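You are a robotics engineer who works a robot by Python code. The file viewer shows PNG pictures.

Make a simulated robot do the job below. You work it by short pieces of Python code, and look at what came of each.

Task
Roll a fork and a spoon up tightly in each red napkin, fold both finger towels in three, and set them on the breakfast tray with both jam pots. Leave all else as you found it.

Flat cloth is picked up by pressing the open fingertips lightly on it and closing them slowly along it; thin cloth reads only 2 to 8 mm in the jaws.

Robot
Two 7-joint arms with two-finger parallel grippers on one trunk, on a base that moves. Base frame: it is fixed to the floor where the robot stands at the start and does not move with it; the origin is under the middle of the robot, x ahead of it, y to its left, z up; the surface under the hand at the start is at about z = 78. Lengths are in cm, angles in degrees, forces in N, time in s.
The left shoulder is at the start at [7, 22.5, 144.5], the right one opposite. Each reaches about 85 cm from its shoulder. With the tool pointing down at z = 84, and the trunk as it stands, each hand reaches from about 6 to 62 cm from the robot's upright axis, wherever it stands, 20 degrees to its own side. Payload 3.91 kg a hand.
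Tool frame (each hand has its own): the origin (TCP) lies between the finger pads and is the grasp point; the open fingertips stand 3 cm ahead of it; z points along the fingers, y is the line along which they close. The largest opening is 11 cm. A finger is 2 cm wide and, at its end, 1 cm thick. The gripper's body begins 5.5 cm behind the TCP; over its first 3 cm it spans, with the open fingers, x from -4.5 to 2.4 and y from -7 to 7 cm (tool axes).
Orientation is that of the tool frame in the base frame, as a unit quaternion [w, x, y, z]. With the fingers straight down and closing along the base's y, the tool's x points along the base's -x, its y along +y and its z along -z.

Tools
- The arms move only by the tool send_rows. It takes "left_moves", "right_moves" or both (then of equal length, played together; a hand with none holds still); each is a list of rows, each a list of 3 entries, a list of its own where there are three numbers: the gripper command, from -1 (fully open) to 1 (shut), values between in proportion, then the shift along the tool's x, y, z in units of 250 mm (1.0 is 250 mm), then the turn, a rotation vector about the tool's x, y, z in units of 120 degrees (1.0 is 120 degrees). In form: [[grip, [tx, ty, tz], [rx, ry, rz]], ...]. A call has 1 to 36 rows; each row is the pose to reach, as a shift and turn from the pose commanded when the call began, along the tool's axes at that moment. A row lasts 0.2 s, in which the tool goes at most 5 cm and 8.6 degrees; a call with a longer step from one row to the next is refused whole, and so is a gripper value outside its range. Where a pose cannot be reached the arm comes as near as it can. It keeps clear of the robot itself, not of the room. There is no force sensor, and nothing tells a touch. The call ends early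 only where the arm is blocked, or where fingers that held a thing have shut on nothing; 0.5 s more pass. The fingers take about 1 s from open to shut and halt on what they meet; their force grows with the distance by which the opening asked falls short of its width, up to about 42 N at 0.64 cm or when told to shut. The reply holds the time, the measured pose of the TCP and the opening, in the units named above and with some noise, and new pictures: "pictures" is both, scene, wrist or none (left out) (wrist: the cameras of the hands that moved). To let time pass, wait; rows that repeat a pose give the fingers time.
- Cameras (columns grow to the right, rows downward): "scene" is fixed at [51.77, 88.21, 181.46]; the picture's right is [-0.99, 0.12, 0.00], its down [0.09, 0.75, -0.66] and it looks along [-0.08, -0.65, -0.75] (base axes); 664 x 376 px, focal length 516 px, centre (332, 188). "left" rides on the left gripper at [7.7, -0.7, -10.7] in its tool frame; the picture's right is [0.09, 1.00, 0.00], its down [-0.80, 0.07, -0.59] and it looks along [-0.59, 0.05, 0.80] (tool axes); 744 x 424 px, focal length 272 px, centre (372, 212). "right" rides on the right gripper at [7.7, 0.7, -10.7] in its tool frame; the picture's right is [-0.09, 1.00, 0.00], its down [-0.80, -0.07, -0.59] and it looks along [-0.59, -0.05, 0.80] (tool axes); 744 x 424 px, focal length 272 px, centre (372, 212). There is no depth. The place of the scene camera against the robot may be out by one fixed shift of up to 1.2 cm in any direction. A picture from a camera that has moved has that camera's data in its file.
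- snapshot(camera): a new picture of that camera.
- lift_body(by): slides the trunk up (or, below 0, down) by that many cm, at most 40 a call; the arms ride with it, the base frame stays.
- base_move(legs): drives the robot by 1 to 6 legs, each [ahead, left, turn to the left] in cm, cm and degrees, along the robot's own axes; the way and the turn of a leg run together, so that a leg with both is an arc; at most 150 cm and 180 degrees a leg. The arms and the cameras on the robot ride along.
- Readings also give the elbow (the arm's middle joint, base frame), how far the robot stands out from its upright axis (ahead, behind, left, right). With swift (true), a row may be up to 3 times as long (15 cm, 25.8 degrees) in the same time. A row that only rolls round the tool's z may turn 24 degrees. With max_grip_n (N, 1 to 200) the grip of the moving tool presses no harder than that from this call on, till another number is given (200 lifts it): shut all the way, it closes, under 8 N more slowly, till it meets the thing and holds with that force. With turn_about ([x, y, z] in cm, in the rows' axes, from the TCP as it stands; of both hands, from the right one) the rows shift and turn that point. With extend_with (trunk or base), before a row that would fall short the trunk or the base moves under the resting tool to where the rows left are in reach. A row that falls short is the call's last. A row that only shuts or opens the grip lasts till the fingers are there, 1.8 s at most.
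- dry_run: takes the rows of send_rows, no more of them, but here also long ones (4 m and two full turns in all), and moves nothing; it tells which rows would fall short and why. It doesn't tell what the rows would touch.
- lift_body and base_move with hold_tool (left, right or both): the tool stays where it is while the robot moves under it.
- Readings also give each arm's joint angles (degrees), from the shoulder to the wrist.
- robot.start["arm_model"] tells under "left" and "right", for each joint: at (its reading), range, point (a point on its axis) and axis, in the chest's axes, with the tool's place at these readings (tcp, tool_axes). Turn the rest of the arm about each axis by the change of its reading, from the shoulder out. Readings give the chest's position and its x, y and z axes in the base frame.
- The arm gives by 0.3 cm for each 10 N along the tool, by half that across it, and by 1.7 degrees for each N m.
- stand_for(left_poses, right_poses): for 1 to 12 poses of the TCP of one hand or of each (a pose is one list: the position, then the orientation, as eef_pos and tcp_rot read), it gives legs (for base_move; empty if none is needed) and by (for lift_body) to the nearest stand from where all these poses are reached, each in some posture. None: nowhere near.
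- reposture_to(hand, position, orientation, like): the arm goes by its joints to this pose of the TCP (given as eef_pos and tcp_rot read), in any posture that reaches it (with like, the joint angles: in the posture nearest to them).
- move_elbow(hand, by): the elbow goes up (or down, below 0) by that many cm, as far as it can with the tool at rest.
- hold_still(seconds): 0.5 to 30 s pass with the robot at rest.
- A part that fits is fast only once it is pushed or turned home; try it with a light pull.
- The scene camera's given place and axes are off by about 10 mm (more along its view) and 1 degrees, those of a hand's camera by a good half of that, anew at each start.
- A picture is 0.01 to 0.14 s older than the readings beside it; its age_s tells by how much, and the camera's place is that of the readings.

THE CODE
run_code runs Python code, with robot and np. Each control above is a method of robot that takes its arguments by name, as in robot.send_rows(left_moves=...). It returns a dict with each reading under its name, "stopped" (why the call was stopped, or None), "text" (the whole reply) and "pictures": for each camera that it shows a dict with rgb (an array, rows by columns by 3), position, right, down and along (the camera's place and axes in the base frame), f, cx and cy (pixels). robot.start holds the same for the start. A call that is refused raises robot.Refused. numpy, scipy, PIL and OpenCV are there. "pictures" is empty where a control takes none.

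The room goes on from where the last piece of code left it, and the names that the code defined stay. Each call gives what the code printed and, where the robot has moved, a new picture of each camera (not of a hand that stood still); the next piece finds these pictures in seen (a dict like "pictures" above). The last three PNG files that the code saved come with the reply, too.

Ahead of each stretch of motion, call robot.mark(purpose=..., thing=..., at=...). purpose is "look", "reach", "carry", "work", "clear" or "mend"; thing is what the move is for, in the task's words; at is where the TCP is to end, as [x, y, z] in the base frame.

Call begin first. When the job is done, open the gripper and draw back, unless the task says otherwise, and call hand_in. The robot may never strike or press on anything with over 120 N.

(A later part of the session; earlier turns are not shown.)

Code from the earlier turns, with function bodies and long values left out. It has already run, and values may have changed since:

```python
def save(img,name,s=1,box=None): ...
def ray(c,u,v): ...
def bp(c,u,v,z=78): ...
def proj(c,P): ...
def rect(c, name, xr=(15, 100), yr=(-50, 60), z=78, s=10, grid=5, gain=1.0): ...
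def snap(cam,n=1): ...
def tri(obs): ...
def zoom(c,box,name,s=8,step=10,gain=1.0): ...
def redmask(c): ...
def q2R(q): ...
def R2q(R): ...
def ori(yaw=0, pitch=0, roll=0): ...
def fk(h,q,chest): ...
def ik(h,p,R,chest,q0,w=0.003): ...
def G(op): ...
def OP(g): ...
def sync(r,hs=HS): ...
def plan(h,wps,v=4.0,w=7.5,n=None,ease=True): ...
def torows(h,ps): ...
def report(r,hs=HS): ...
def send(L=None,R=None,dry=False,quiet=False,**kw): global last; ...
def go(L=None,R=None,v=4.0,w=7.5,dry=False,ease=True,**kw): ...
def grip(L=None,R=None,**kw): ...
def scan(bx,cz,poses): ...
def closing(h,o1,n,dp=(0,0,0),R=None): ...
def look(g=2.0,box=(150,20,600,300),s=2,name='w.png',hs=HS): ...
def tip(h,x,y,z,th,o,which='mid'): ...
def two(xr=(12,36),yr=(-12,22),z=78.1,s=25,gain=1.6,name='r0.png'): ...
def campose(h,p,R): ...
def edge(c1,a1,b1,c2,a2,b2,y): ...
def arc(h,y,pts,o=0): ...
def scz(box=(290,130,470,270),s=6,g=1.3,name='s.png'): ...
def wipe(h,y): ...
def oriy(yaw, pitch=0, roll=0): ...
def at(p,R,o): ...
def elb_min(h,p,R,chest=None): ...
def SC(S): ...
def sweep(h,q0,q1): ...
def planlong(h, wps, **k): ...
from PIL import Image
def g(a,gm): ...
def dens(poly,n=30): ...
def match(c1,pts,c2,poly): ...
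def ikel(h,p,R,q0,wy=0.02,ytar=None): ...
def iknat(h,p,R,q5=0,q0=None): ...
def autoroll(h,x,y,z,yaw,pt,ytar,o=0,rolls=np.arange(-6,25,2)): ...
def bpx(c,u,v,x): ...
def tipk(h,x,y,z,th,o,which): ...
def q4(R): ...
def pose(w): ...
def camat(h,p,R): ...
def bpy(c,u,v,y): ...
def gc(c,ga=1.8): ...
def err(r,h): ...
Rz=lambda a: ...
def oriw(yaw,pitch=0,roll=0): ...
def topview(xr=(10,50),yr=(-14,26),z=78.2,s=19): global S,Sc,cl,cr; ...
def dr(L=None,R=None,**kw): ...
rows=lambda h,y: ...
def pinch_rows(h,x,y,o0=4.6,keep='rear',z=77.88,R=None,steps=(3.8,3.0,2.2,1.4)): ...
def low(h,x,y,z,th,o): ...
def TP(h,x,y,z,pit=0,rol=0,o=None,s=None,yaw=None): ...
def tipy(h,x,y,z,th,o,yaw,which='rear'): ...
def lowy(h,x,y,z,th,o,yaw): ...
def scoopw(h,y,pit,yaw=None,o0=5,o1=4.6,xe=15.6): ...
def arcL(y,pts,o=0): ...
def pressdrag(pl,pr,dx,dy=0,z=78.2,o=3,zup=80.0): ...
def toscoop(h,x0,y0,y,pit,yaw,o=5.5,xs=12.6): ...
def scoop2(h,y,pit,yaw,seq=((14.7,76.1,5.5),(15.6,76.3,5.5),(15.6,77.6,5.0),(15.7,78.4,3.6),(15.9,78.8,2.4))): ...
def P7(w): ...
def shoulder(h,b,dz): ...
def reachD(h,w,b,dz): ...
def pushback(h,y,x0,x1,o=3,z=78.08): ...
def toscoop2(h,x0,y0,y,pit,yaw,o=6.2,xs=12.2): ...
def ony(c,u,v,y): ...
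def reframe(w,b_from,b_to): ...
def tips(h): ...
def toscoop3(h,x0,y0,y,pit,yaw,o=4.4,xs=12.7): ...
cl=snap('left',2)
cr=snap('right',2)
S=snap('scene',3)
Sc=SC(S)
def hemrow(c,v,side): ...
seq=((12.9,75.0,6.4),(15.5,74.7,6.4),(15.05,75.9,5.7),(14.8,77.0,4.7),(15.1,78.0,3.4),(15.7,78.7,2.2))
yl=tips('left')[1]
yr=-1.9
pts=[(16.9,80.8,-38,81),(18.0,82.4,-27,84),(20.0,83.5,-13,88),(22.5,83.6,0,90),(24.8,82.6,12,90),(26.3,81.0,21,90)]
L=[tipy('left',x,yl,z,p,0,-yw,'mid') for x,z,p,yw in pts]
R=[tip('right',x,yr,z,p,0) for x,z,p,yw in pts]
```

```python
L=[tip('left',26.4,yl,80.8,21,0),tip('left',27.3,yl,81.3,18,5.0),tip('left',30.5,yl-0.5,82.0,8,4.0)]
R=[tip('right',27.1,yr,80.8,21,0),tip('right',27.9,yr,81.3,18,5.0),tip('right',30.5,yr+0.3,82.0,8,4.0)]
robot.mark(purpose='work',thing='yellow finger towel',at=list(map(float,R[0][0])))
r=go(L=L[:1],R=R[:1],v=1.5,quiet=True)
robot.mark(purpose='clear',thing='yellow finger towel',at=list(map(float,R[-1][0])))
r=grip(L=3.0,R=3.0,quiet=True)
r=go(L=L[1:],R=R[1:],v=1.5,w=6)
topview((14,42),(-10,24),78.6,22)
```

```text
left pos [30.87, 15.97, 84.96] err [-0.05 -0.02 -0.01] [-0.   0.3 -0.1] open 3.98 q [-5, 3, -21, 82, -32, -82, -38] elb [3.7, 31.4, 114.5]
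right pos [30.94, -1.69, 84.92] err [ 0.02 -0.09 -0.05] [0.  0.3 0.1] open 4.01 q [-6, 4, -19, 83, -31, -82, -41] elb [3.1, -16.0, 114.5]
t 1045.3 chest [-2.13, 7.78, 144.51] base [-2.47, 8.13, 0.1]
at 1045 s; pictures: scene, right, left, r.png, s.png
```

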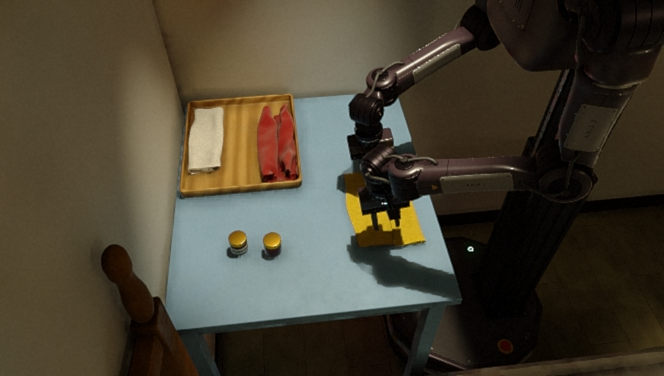

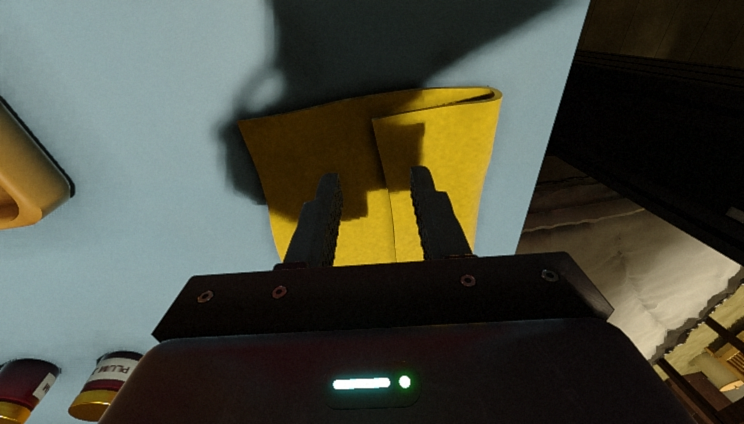

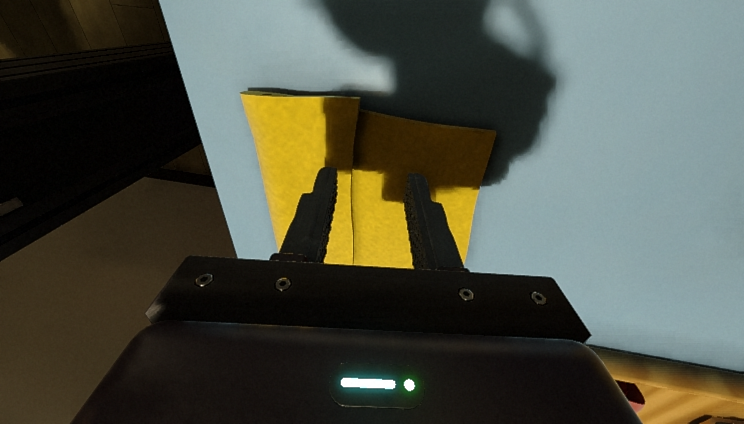

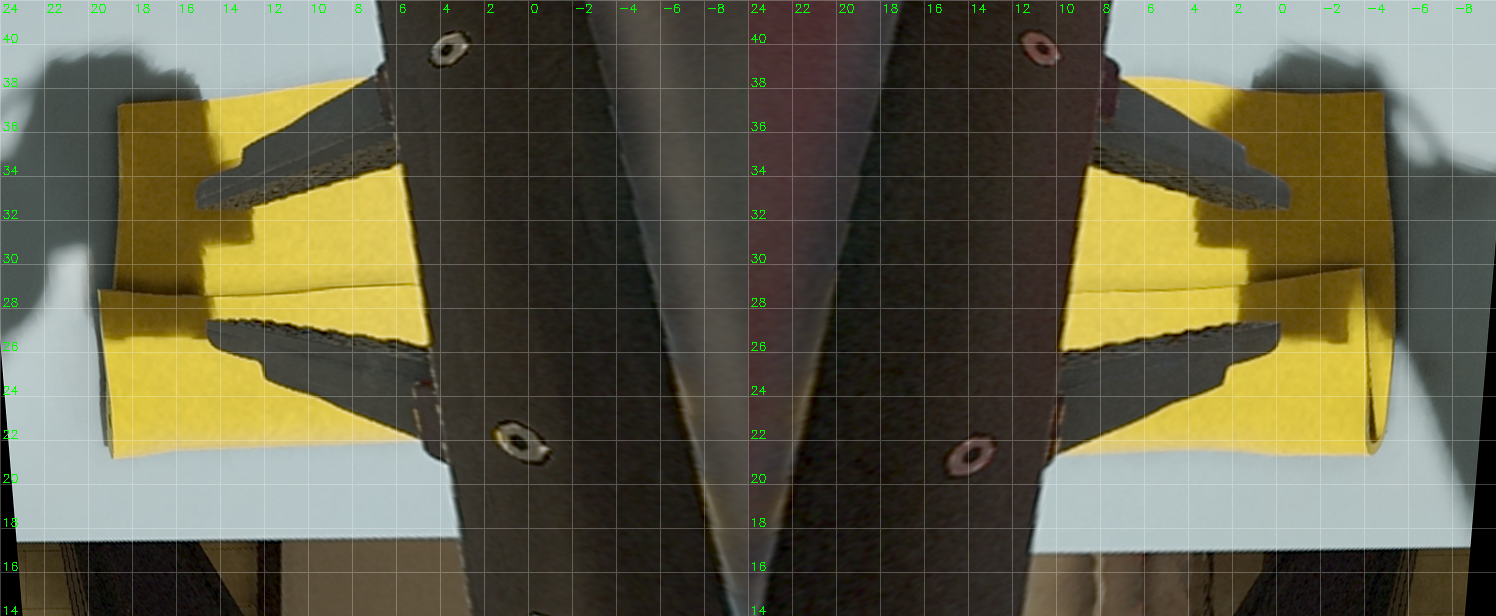

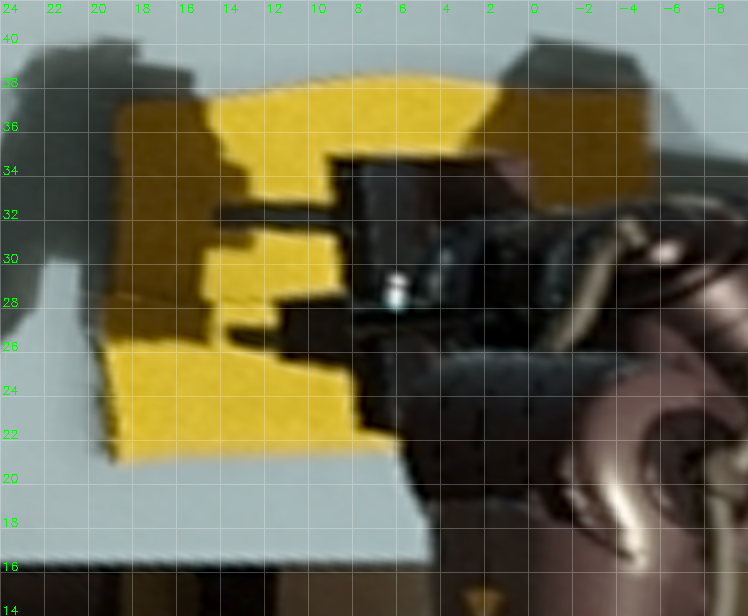

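```python
w=pressdrag((33.2,14.8),(33.2,-0.8),-8.2)
L2=toscoop('left',25.0,14.8,16.2,-42,-80,o=5.8); R2=toscoop('right',25.0,-0.8,-1.9,-45,90,o=5.8)
if dr(L=w['left'][0]+w['left'][1]+L2,R=w['right'][0]+w['right'][1]+R2,v=2.2,w=6):
    robot.mark(purpose='reach',thing='yellow finger towel',at=[33.2,-0.8,81.2])
    r=go(L=w['left'][0],R=w['right'][0],v=2.2,quiet=True); print(err(r,'left'),err(r,'right'))
    robot.mark(purpose='work',thing='yellow finger towel',at=[25.0,-0.8,81.2])
    r=go(L=w['left'][1],R=w['right'][1],v=1.4)
topview((10,36),(-10,24),78.5,22)
```

```text
OK 
[0.01 0.09 0.19] [ 0.06 -0.09  0.15]
left pos [25.25, 14.78, 81.39] err [ 0.25 -0.02  0.19] [ 0.1 -0.2  0.1] open 2.99 q [-8, 16, -42, 86, -17, -68, -30] elb [1.9, 37.5, 115.5]
right pos [25.25, -0.84, 81.36] err [ 0.25 -0.04  0.16] [ 0.3 -0.2  0. ] open 3.02 q [-11, 17, -38, 87, -17, -67, -34] elb [0.7, -22.3, 115.7]
t 1048.3 chest [-2.25, 7.79, 144.51] base [-2.47, 8.13, 0.1]
at 1049 s; pictures: scene, right, left, r.png, s.png
```

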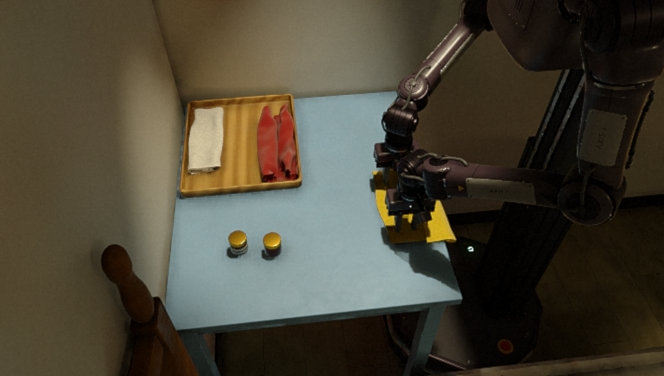

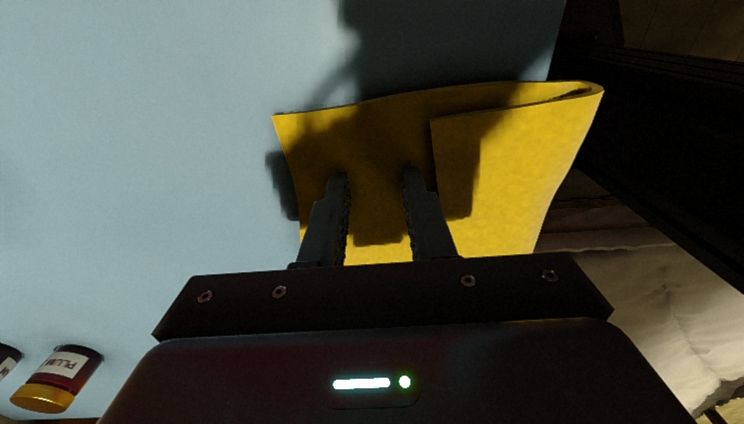

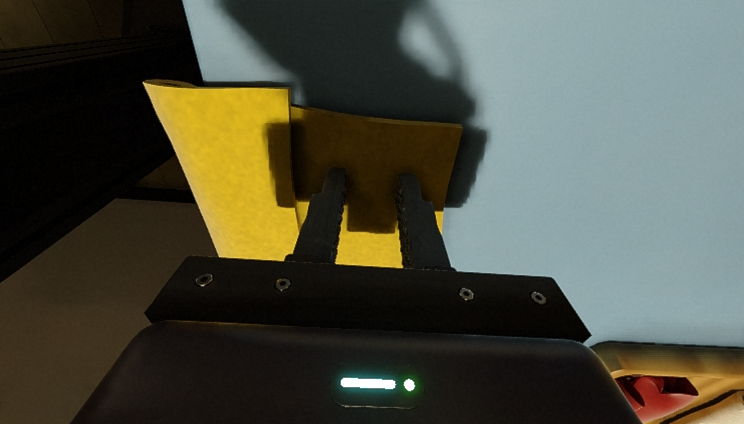

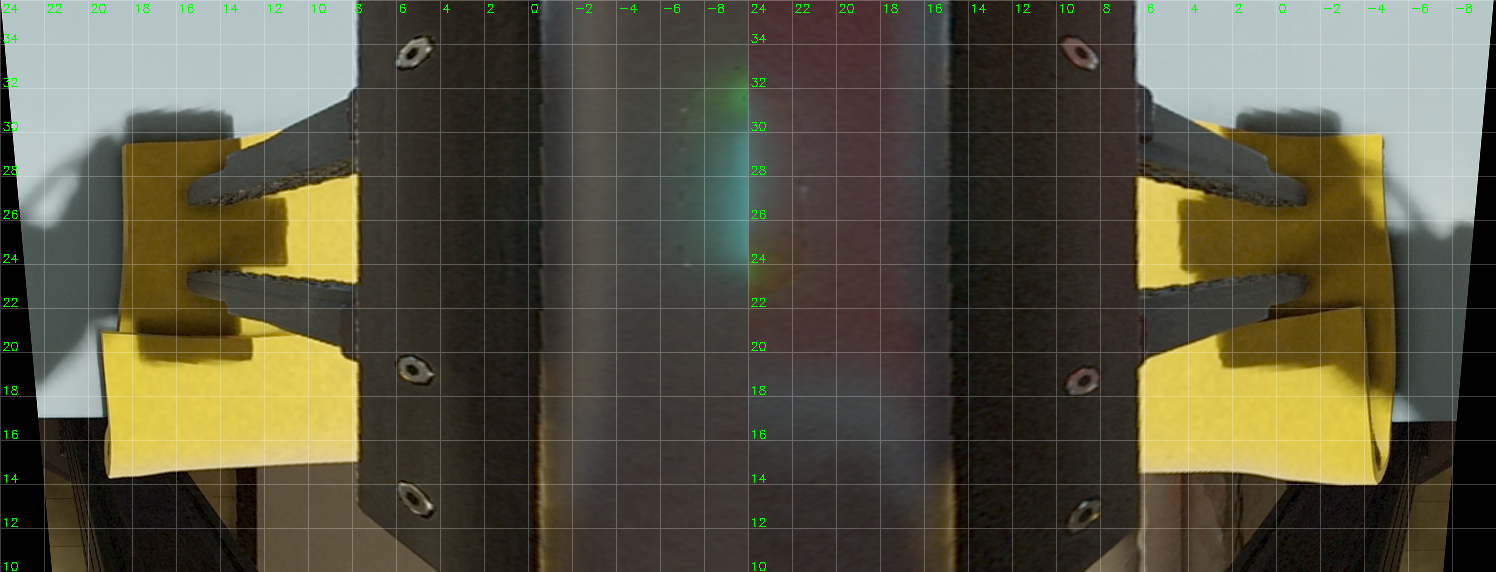

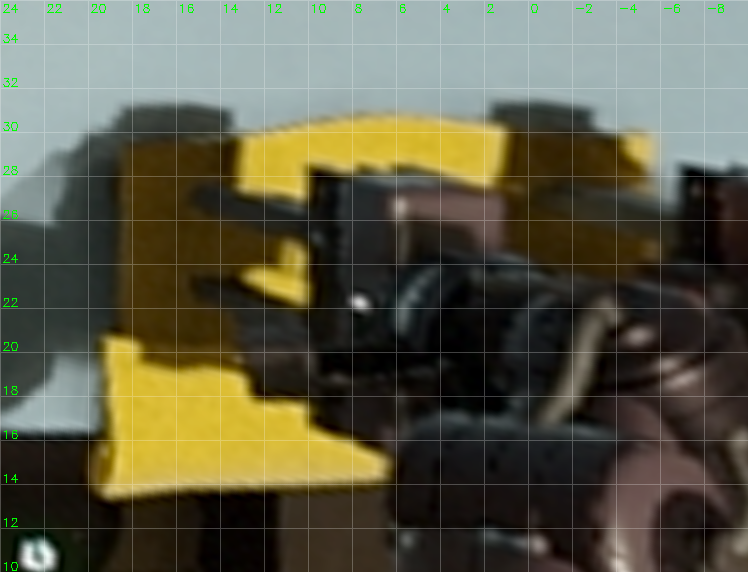

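```python
robot.mark(purpose='reach',thing='yellow finger towel',at=list(map(float,R2[-1][0])))
if dr(L=L2,R=R2,v=2.6,w=7):
    r=go(L=L2,R=R2,v=2.6,w=7)
look(1.3,box=(270,80,480,280),s=2.8)
c=scz((350,140,490,270),6)
```

```text
OK 
left pos [12.64, 16.71, 80.34] err [-0.07  0.01 -0.  ] [0.1 0.2 0.1] open 5.69 q [-6, 23, -101, 73, 70, -34, -30] elb [1.0, 40.0, 116.3]
right pos [12.56, -1.98, 80.32] err [ 0.03 -0.08 -0.05] [ 0.2  0.  -0.2] open 5.72 q [-11, 22, -95, 71, 70, -26, -42] elb [-1.0, -24.3, 116.6]
t 1051.1 chest [-2.37, 7.77, 144.49] base [-2.47, 8.13, 0.1]
at 1051 s; pictures: scene, right, left, w.png, s.png
```

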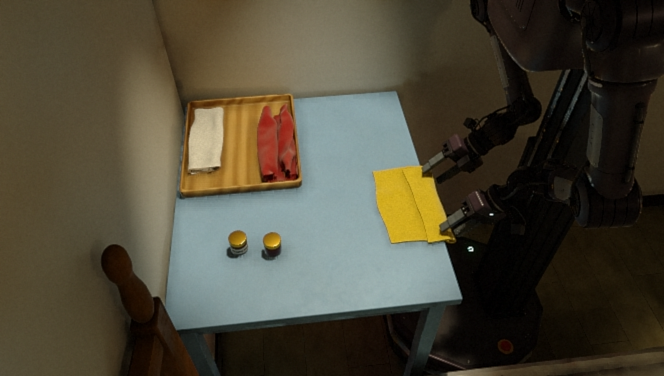

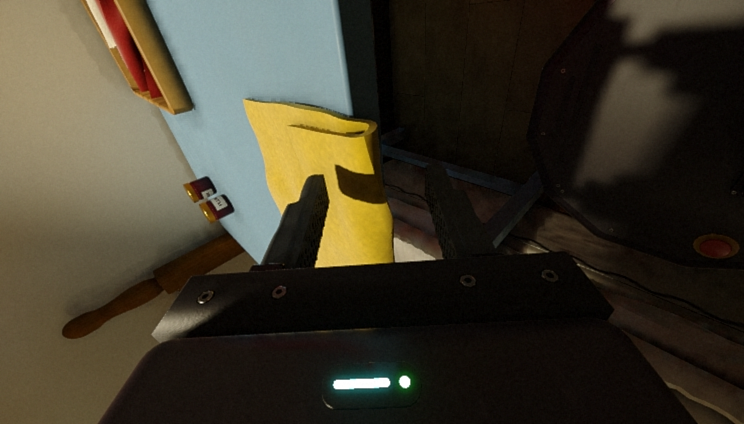

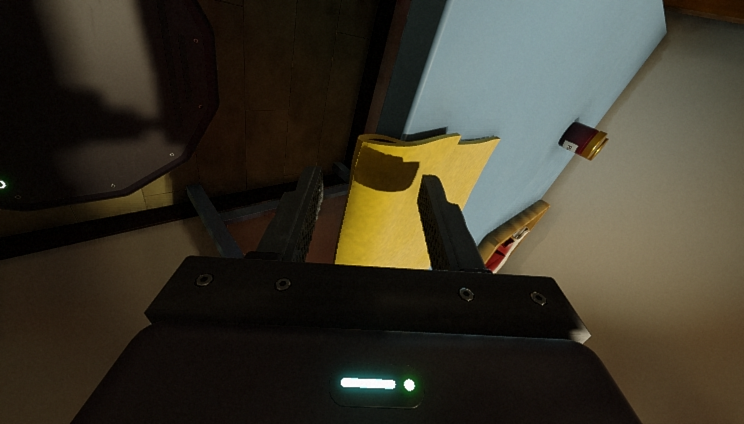

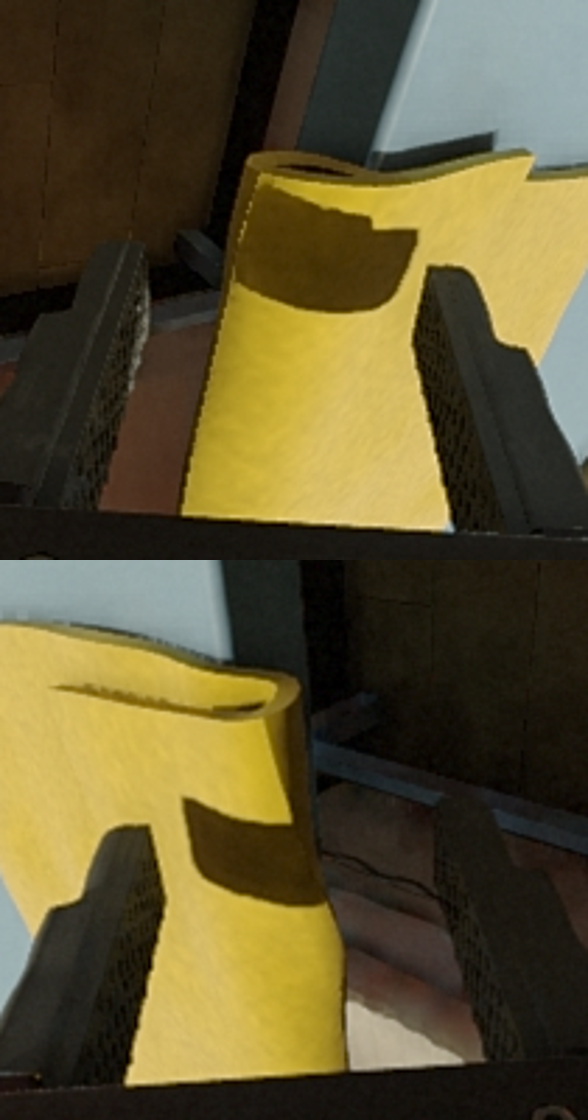

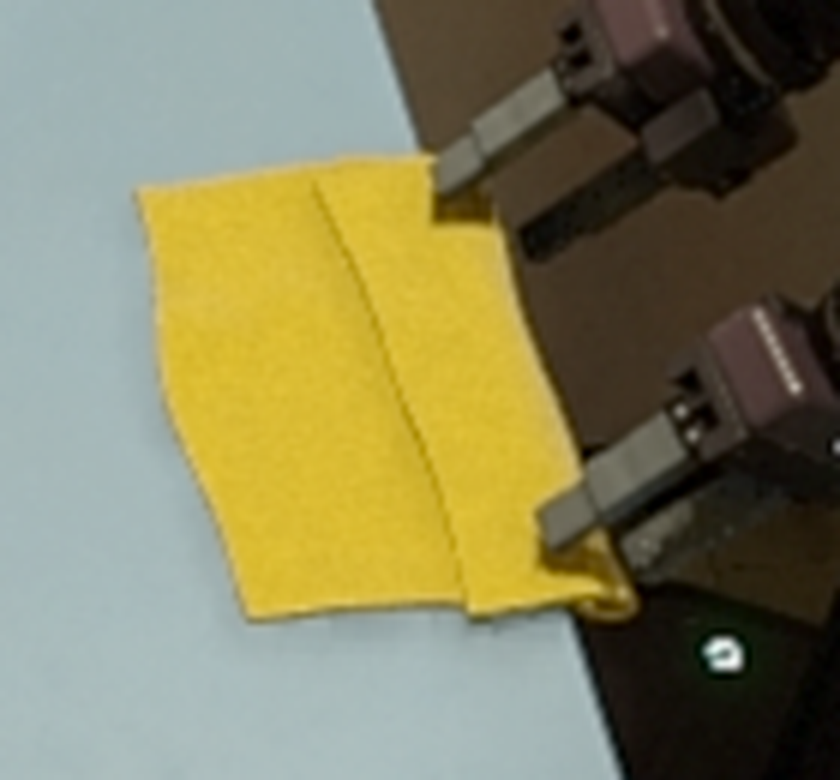

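```python
seq=((13.3,75.6,6.5),(15.55,75.4,6.5),(15.25,76.6,5.8),(15.1,77.6,4.6),(15.4,78.3,3.4),(15.8,78.8,2.4))
L=scoop2('left',16.2,-42,-80,seq); R=scoop2('right',-1.9,-45,90,seq)
if dr(L=L,R=R,v=1.3):
    robot.mark(purpose='reach',thing='yellow finger towel',at=list(map(float,R[-1][0])))
    r=go(L=L,R=R,v=1.2,quiet=True)
    print(err(r,'left'),err(r,'right'),r['stopped'])
    r=grip(L=0,R=0,max_grip_n=15)
look(1.3,box=(270,80,480,280),s=2.8)
c=scz((350,140,490,270),6)
```

```text
OK 
[-0.04083392  0.04162219 -0.00019249] [-0.04720779 -0.09       -0.02984848] None
left pos [14.6, 16.41, 81.81] err [-0.07  0.   -0.01] [ 0.   0.2 -0.1] open 1.01 q [-5, 24, -100, 78, 70, -35, -34] elb [1.8, 40.9, 116.5]
right pos [14.46, -1.98, 81.73] err [-0.07 -0.08 -0.04] [0.2 0.  0.2] open 1.42 q [-10, 25, -94, 76, 70, -28, -45] elb [-0.3, -25.5, 116.9]
t 1056.3 chest [-2.39, 7.79, 144.49] base [-2.47, 8.13, 0.1]
at 1056 s; pictures: scene, right, left, w.png, s.png
```

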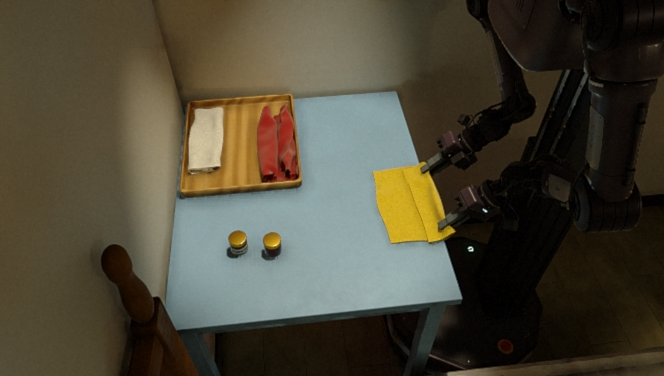

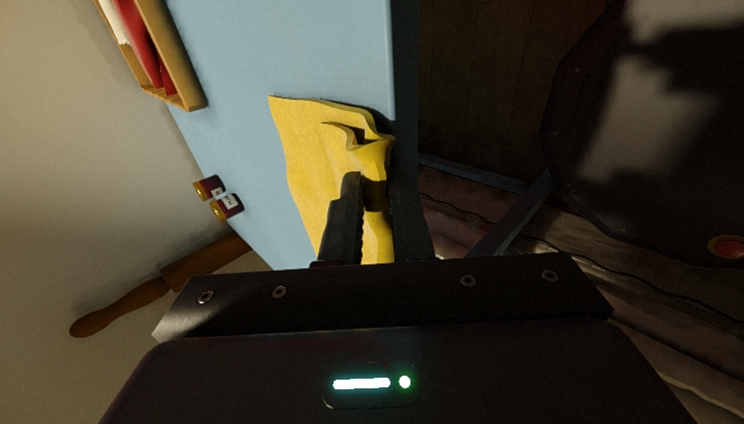

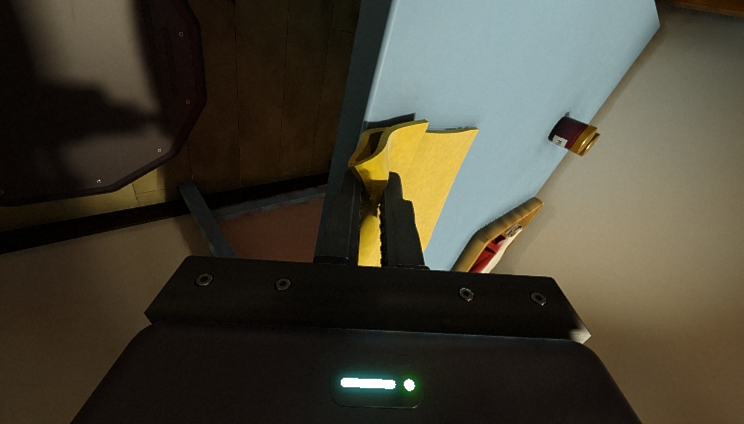

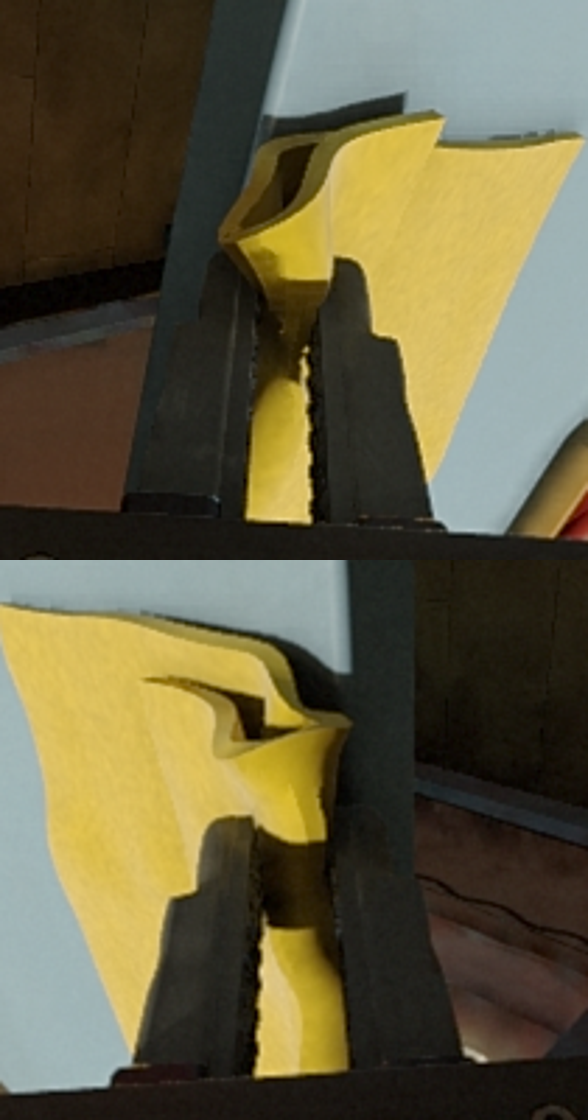

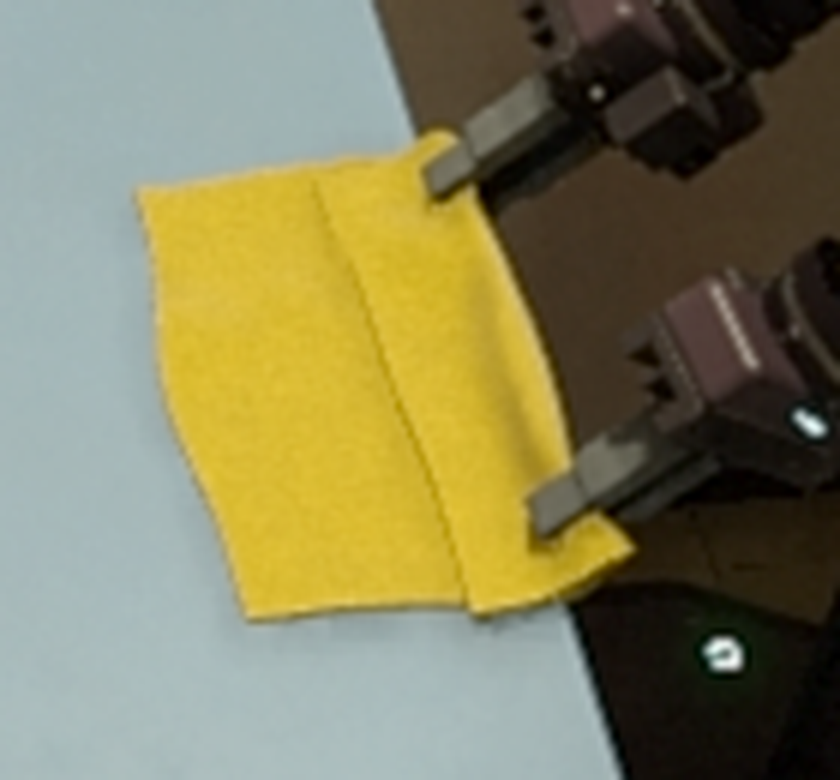

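```python
yl=tips('left')[1]; print(yl)
pts=[(16.9,81.0,-38,81),(17.9,82.8,-27,84),(19.8,84.1,-13,88),(22.0,84.2,2,90),(23.6,83.4,13,90),(24.1,82.4,19,90)]
L=[tipy('left',x,yl,z,p,0,-yw,'mid') for x,z,p,yw in pts]; R=[tip('right',x+0.07*i,yr,z+0.05*i,p,0) for i,(x,z,p,yw) in enumerate(pts)]
if dr(L=L,R=R,v=2,w=6):
    robot.mark(purpose='work',thing='yellow finger towel',at=list(map(float,R[-1][0])))
    r=go(L=L,R=R,v=1.8,w=6)
look(1.7,box=(260,60,520,260),s=3)
topview((14,36),(-10,24),78.6,22)
```

```text
16.41
OK 
left pos [25.08, 16.41, 85.25] err [0.   0.   0.01] [0.3 0.3 0.1] open 0.95 q [-12, -3, -13, 84, -32, -92, -45] elb [0.2, 28.4, 114.8]
right pos [25.46, -1.91, 85.44] err [ 0.03 -0.01 -0.05] [ 0.1  0.1 -0. ] open 0.5 q [-13, -3, -12, 86, -30, -93, -48] elb [-0.1, -12.9, 114.9]
t 1059.2 chest [-2.14, 7.78, 144.49] base [-2.47, 8.13, 0.1]
at 1059 s; pictures: scene, right, left, w.png, r.png, s.png
```

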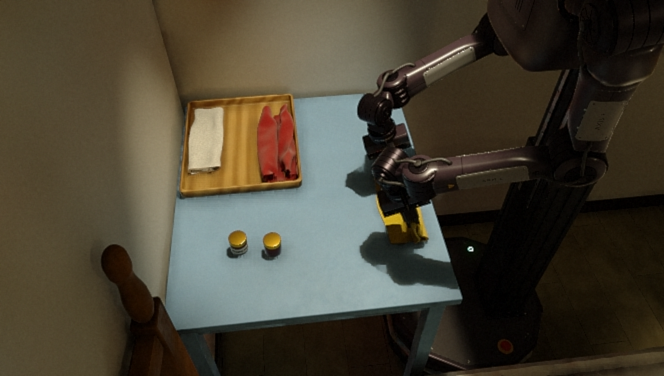

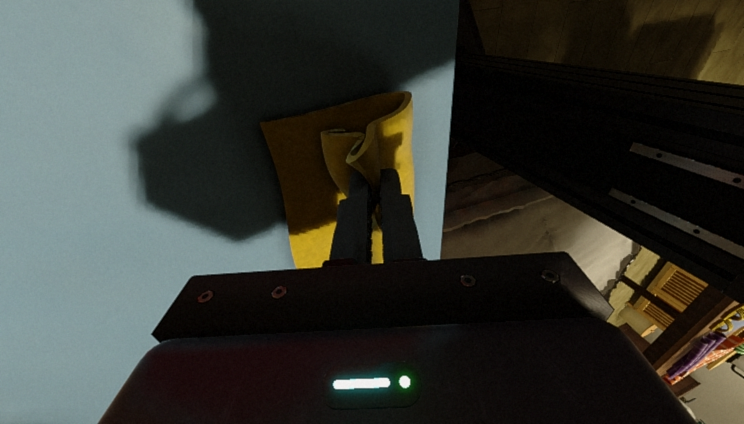

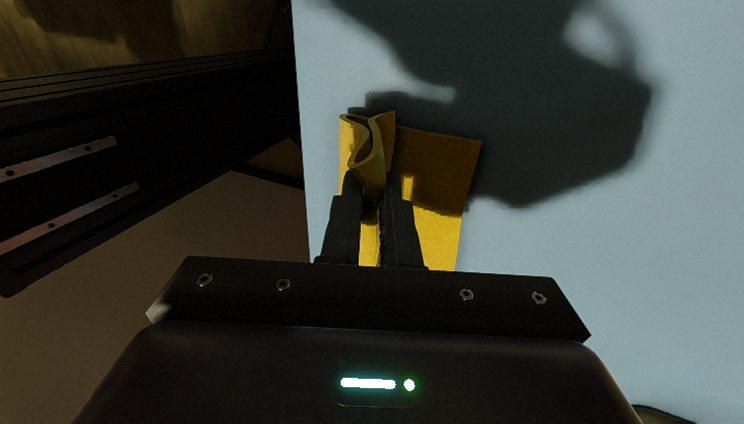

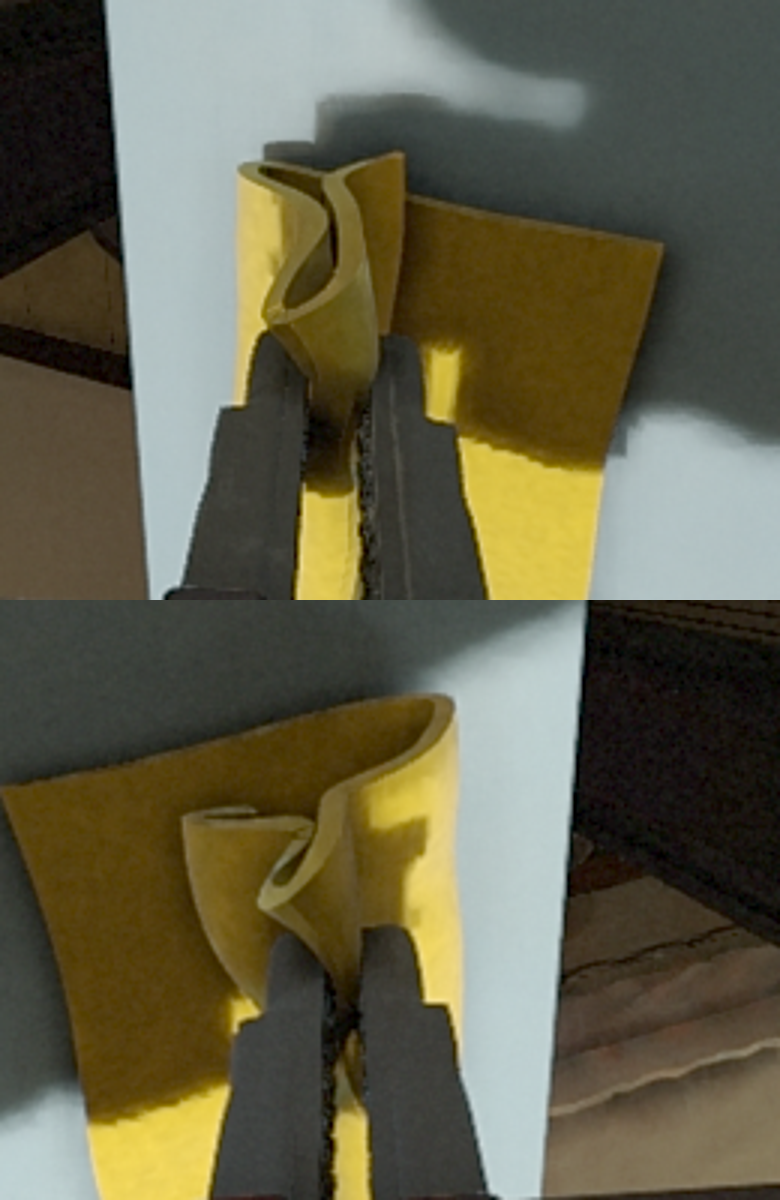

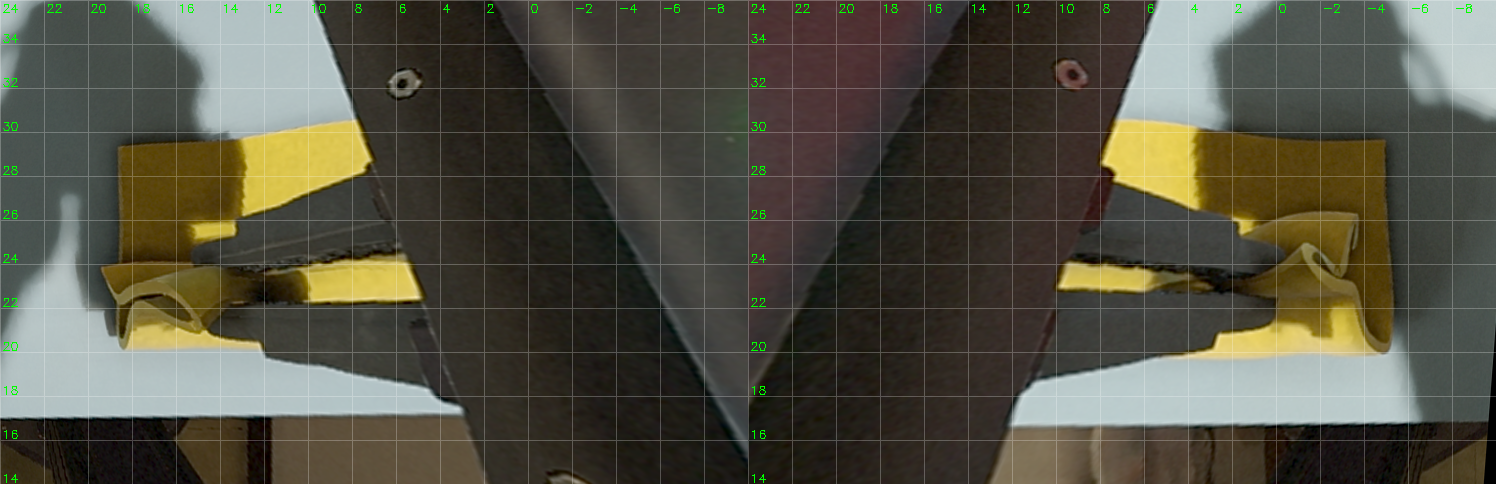

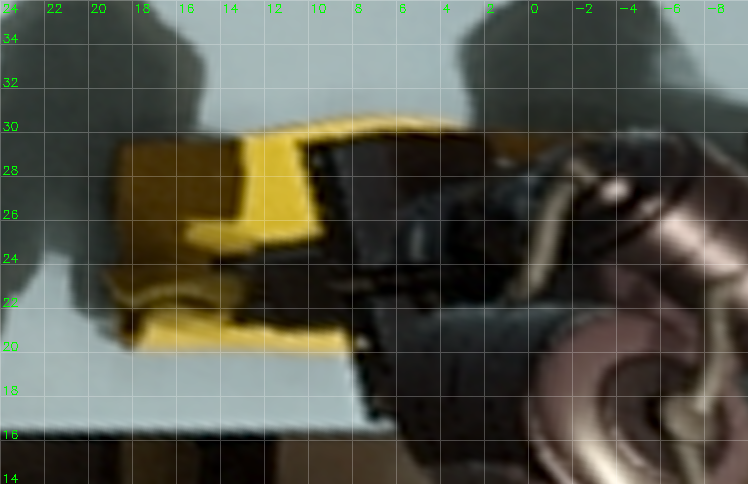

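```python
L=[tip('left',23.7,yl,83.9,19,0),tip('left',23.5,yl,85.0,20,0)]; R=[tip('right',24.0,yr,84.3,19,0),tip('right',23.8,yr,85.5,20,0)]
if dr(L=L,R=R,v=1.3,w=6):
    robot.mark(purpose='mend',thing='yellow finger towel',at=list(map(float,R[-1][0])))
    r=go(L=L,R=R,v=1.3,w=6)
look(1.7,box=(260,60,520,260),s=3)
topview((14,36),(-10,24),78.6,22)
```

```text
OK 
left pos [24.47, 16.46, 87.82] err [-0.06  0.05  0.  ] [-0.  0. -0.] open 0.95 q [-15, -5, -11, 90, -33, -98, -46] elb [-1.2, 27.2, 115.2]
right pos [24.87, -1.99, 88.29] err [ 0.04 -0.09 -0.03] [ 0.3 -0.1  0. ] open 0.5 q [-16, -5, -9, 92, -31, -98, -49] elb [-1.5, -11.6, 115.2]
t 1060.7 chest [-2.19, 7.79, 144.49] base [-2.47, 8.13, 0.1]
at 1061 s; pictures: scene, right, left, w.png, r.png, s.png
```

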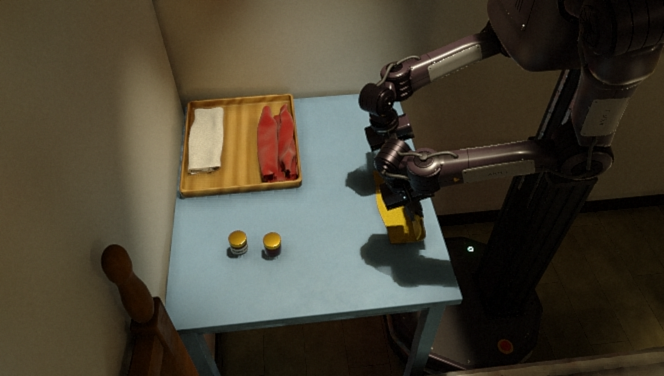

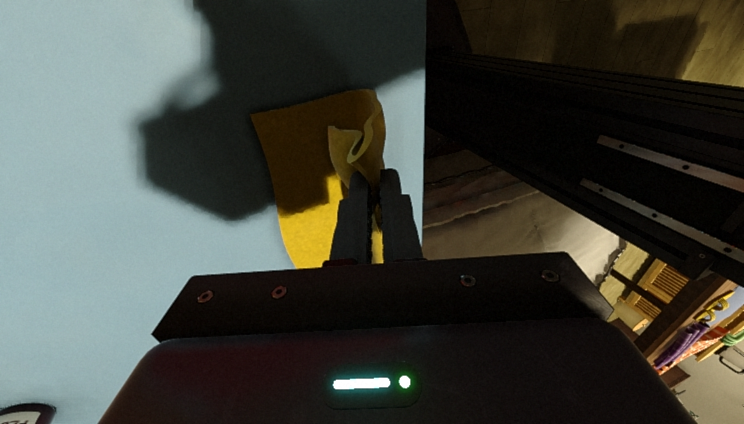

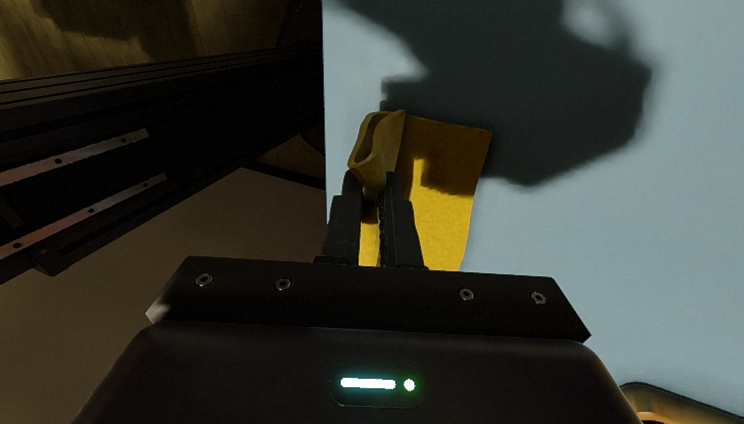

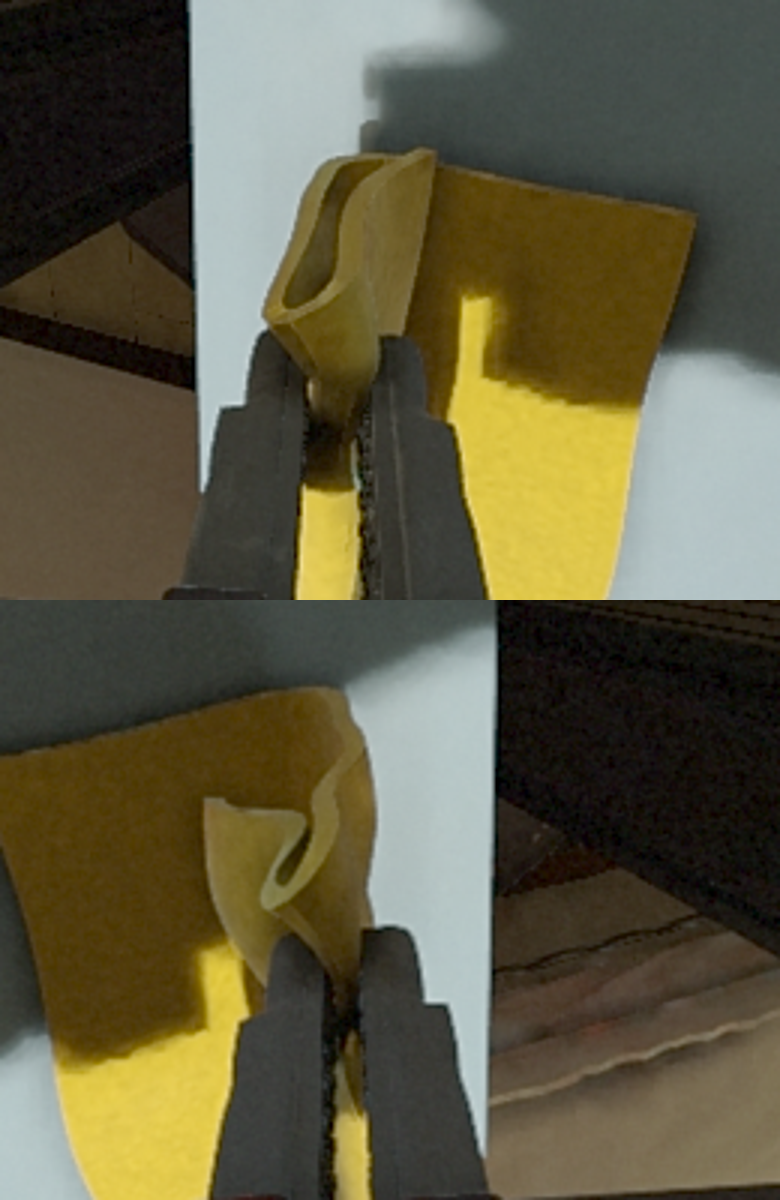

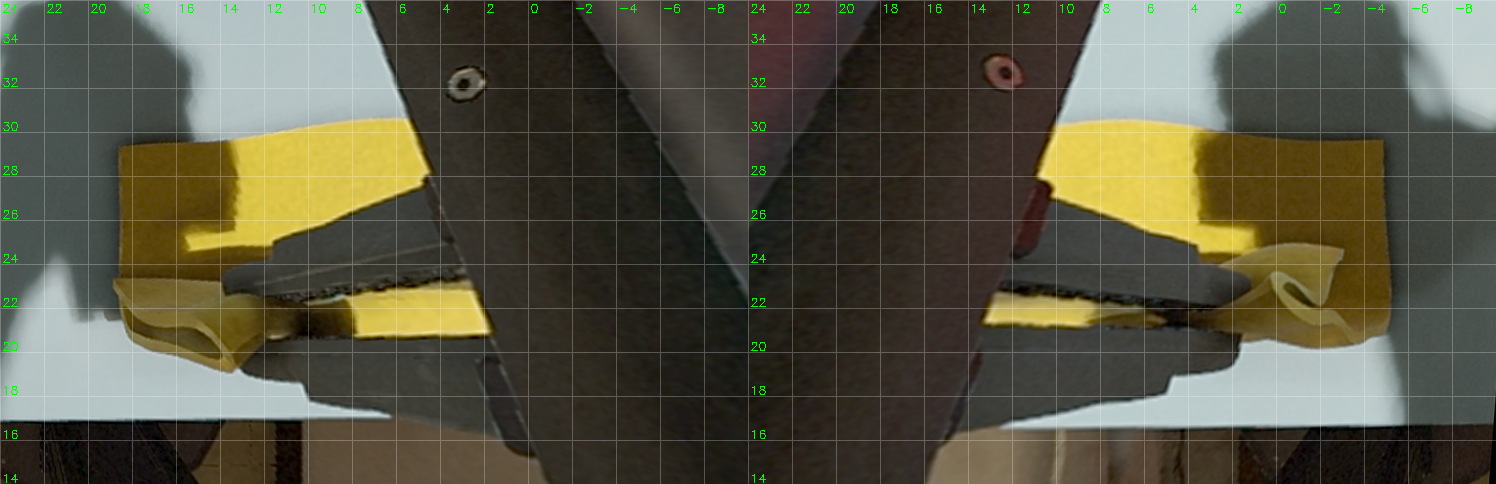

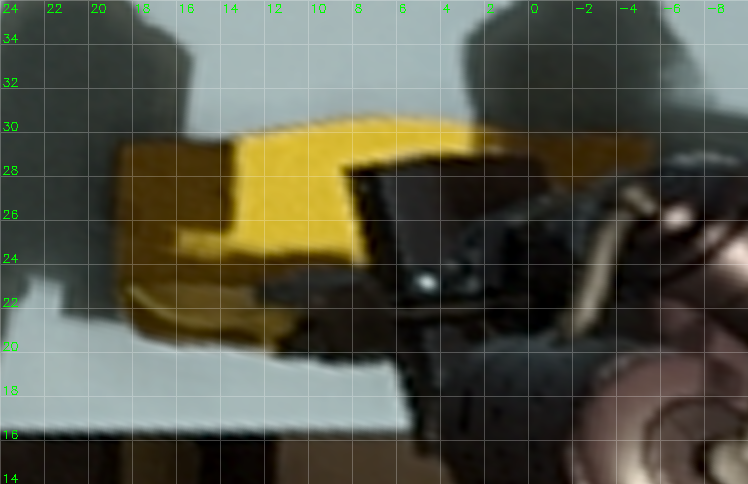

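```python
cl=snap('left',4); cr=snap('right',4); S=snap('scene',4); Sc=SC(S)
save(gc(S,1.8)['rgb'],'s.png',14,(385,190,440,250))
a=[np.array(Image.fromarray(gc(c,2.0)['rgb']).crop((310,80,430,270)).resize((600,950),Image.BICUBIC)) for c in (cl,cr)]
Image.fromarray(np.hstack(a)).save('w.png')
for y in (18.5,19,19.5): print(ony(cl,402.7,110.7,y))
for y in (-3.5,-4,-4.5): print(ony(cr,329,126,y))
```

```text
[22.9 18.5 77.5]
[23.3 19.  79.3]
[23.7 19.5 81. ]
[24.8 -3.5 79.9]
[25.1 -4.  81.4]
[25.3 -4.5 82.9]
at 1061 s; pictures: s.png, w.png
```

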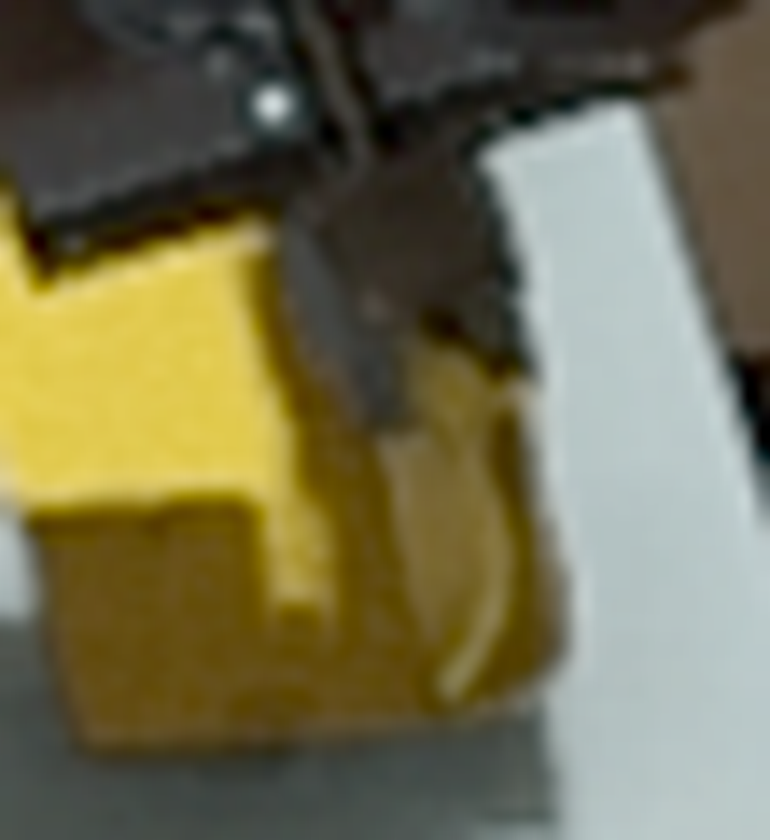

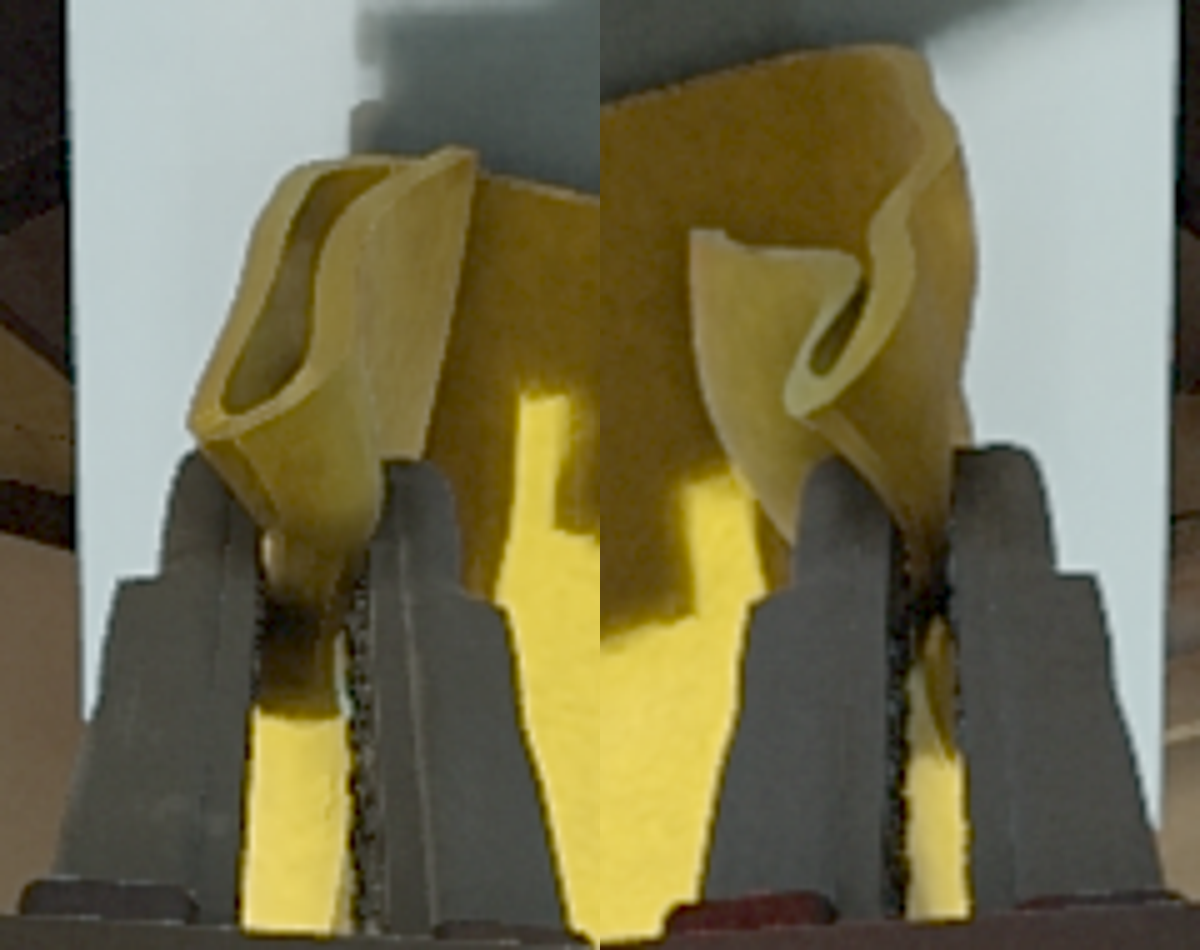

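```python
print(tri([(cl,310+465/5,80+152/5),(Sc,385+447/14,190+695/14)]))
print(tri([(cl,310+415/5,80+455/5),(Sc,385+385/14,190+450/14)]))
print(tips('left'),tips('right'))
```

```text
(array([23.50079647, 19.32440961, 80.3108653 ]), [array([-0.6, -0.2]), array([-0.2,  0. ])])
(array([24.45849515, 17.06718488, 84.40137076]), [array([1. , 0.5]), array([0.3, 0. ])])
[23.5  16.41 85.  ] [23.8 -1.9 85.5]
at 1061 s; pictures: none, as the robot has not moved
```

```python
pl=[(22.9,83.9,20),(22.9,83.15,20),(24.2,82.95,21),(25.6,82.25,22),(26.8,81.1,22),(27.3,80.15,22)]
pr=[(22.3,84.1,20),(22.3,83.2,20),(24.1,83.1,21),(25.8,82.4,22),(27.1,81.2,22),(27.8,80.15,22)]
L=arc('left',yl,pl); R=arc('right',yr,pr)
if dr(L=L,R=R,v=1.2,w=6):
    robot.mark(purpose='work',thing='yellow finger towel',at=list(map(float,R[-1][0])))
    r=go(L=L,R=R,v=1.1,w=6)
look(1.9,box=(260,60,520,260),s=3)
topview((14,36),(-10,24),78.8,22)
```

```text
OK 
left pos [28.43, 16.41, 82.95] err [0.01 0.   0.02] [ 0.1  0.  -0.1] open 0.95 q [-3, -4, -12, 71, -30, -91, -47] elb [4.9, 27.6, 114.6]
right pos [29.05, -1.93, 82.93] err [ 0.13 -0.03 -0.  ] [ 0.3 -0.2  0. ] open 0.52 q [-3, -4, -10, 72, -29, -91, -50] elb [5.0, -12.2, 114.6]
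t 1063.1 chest [-2.06, 7.79, 144.5] base [-2.47, 8.13, 0.1]
at 1063 s; pictures: scene, right, left, w.png, r.png, s.png
```

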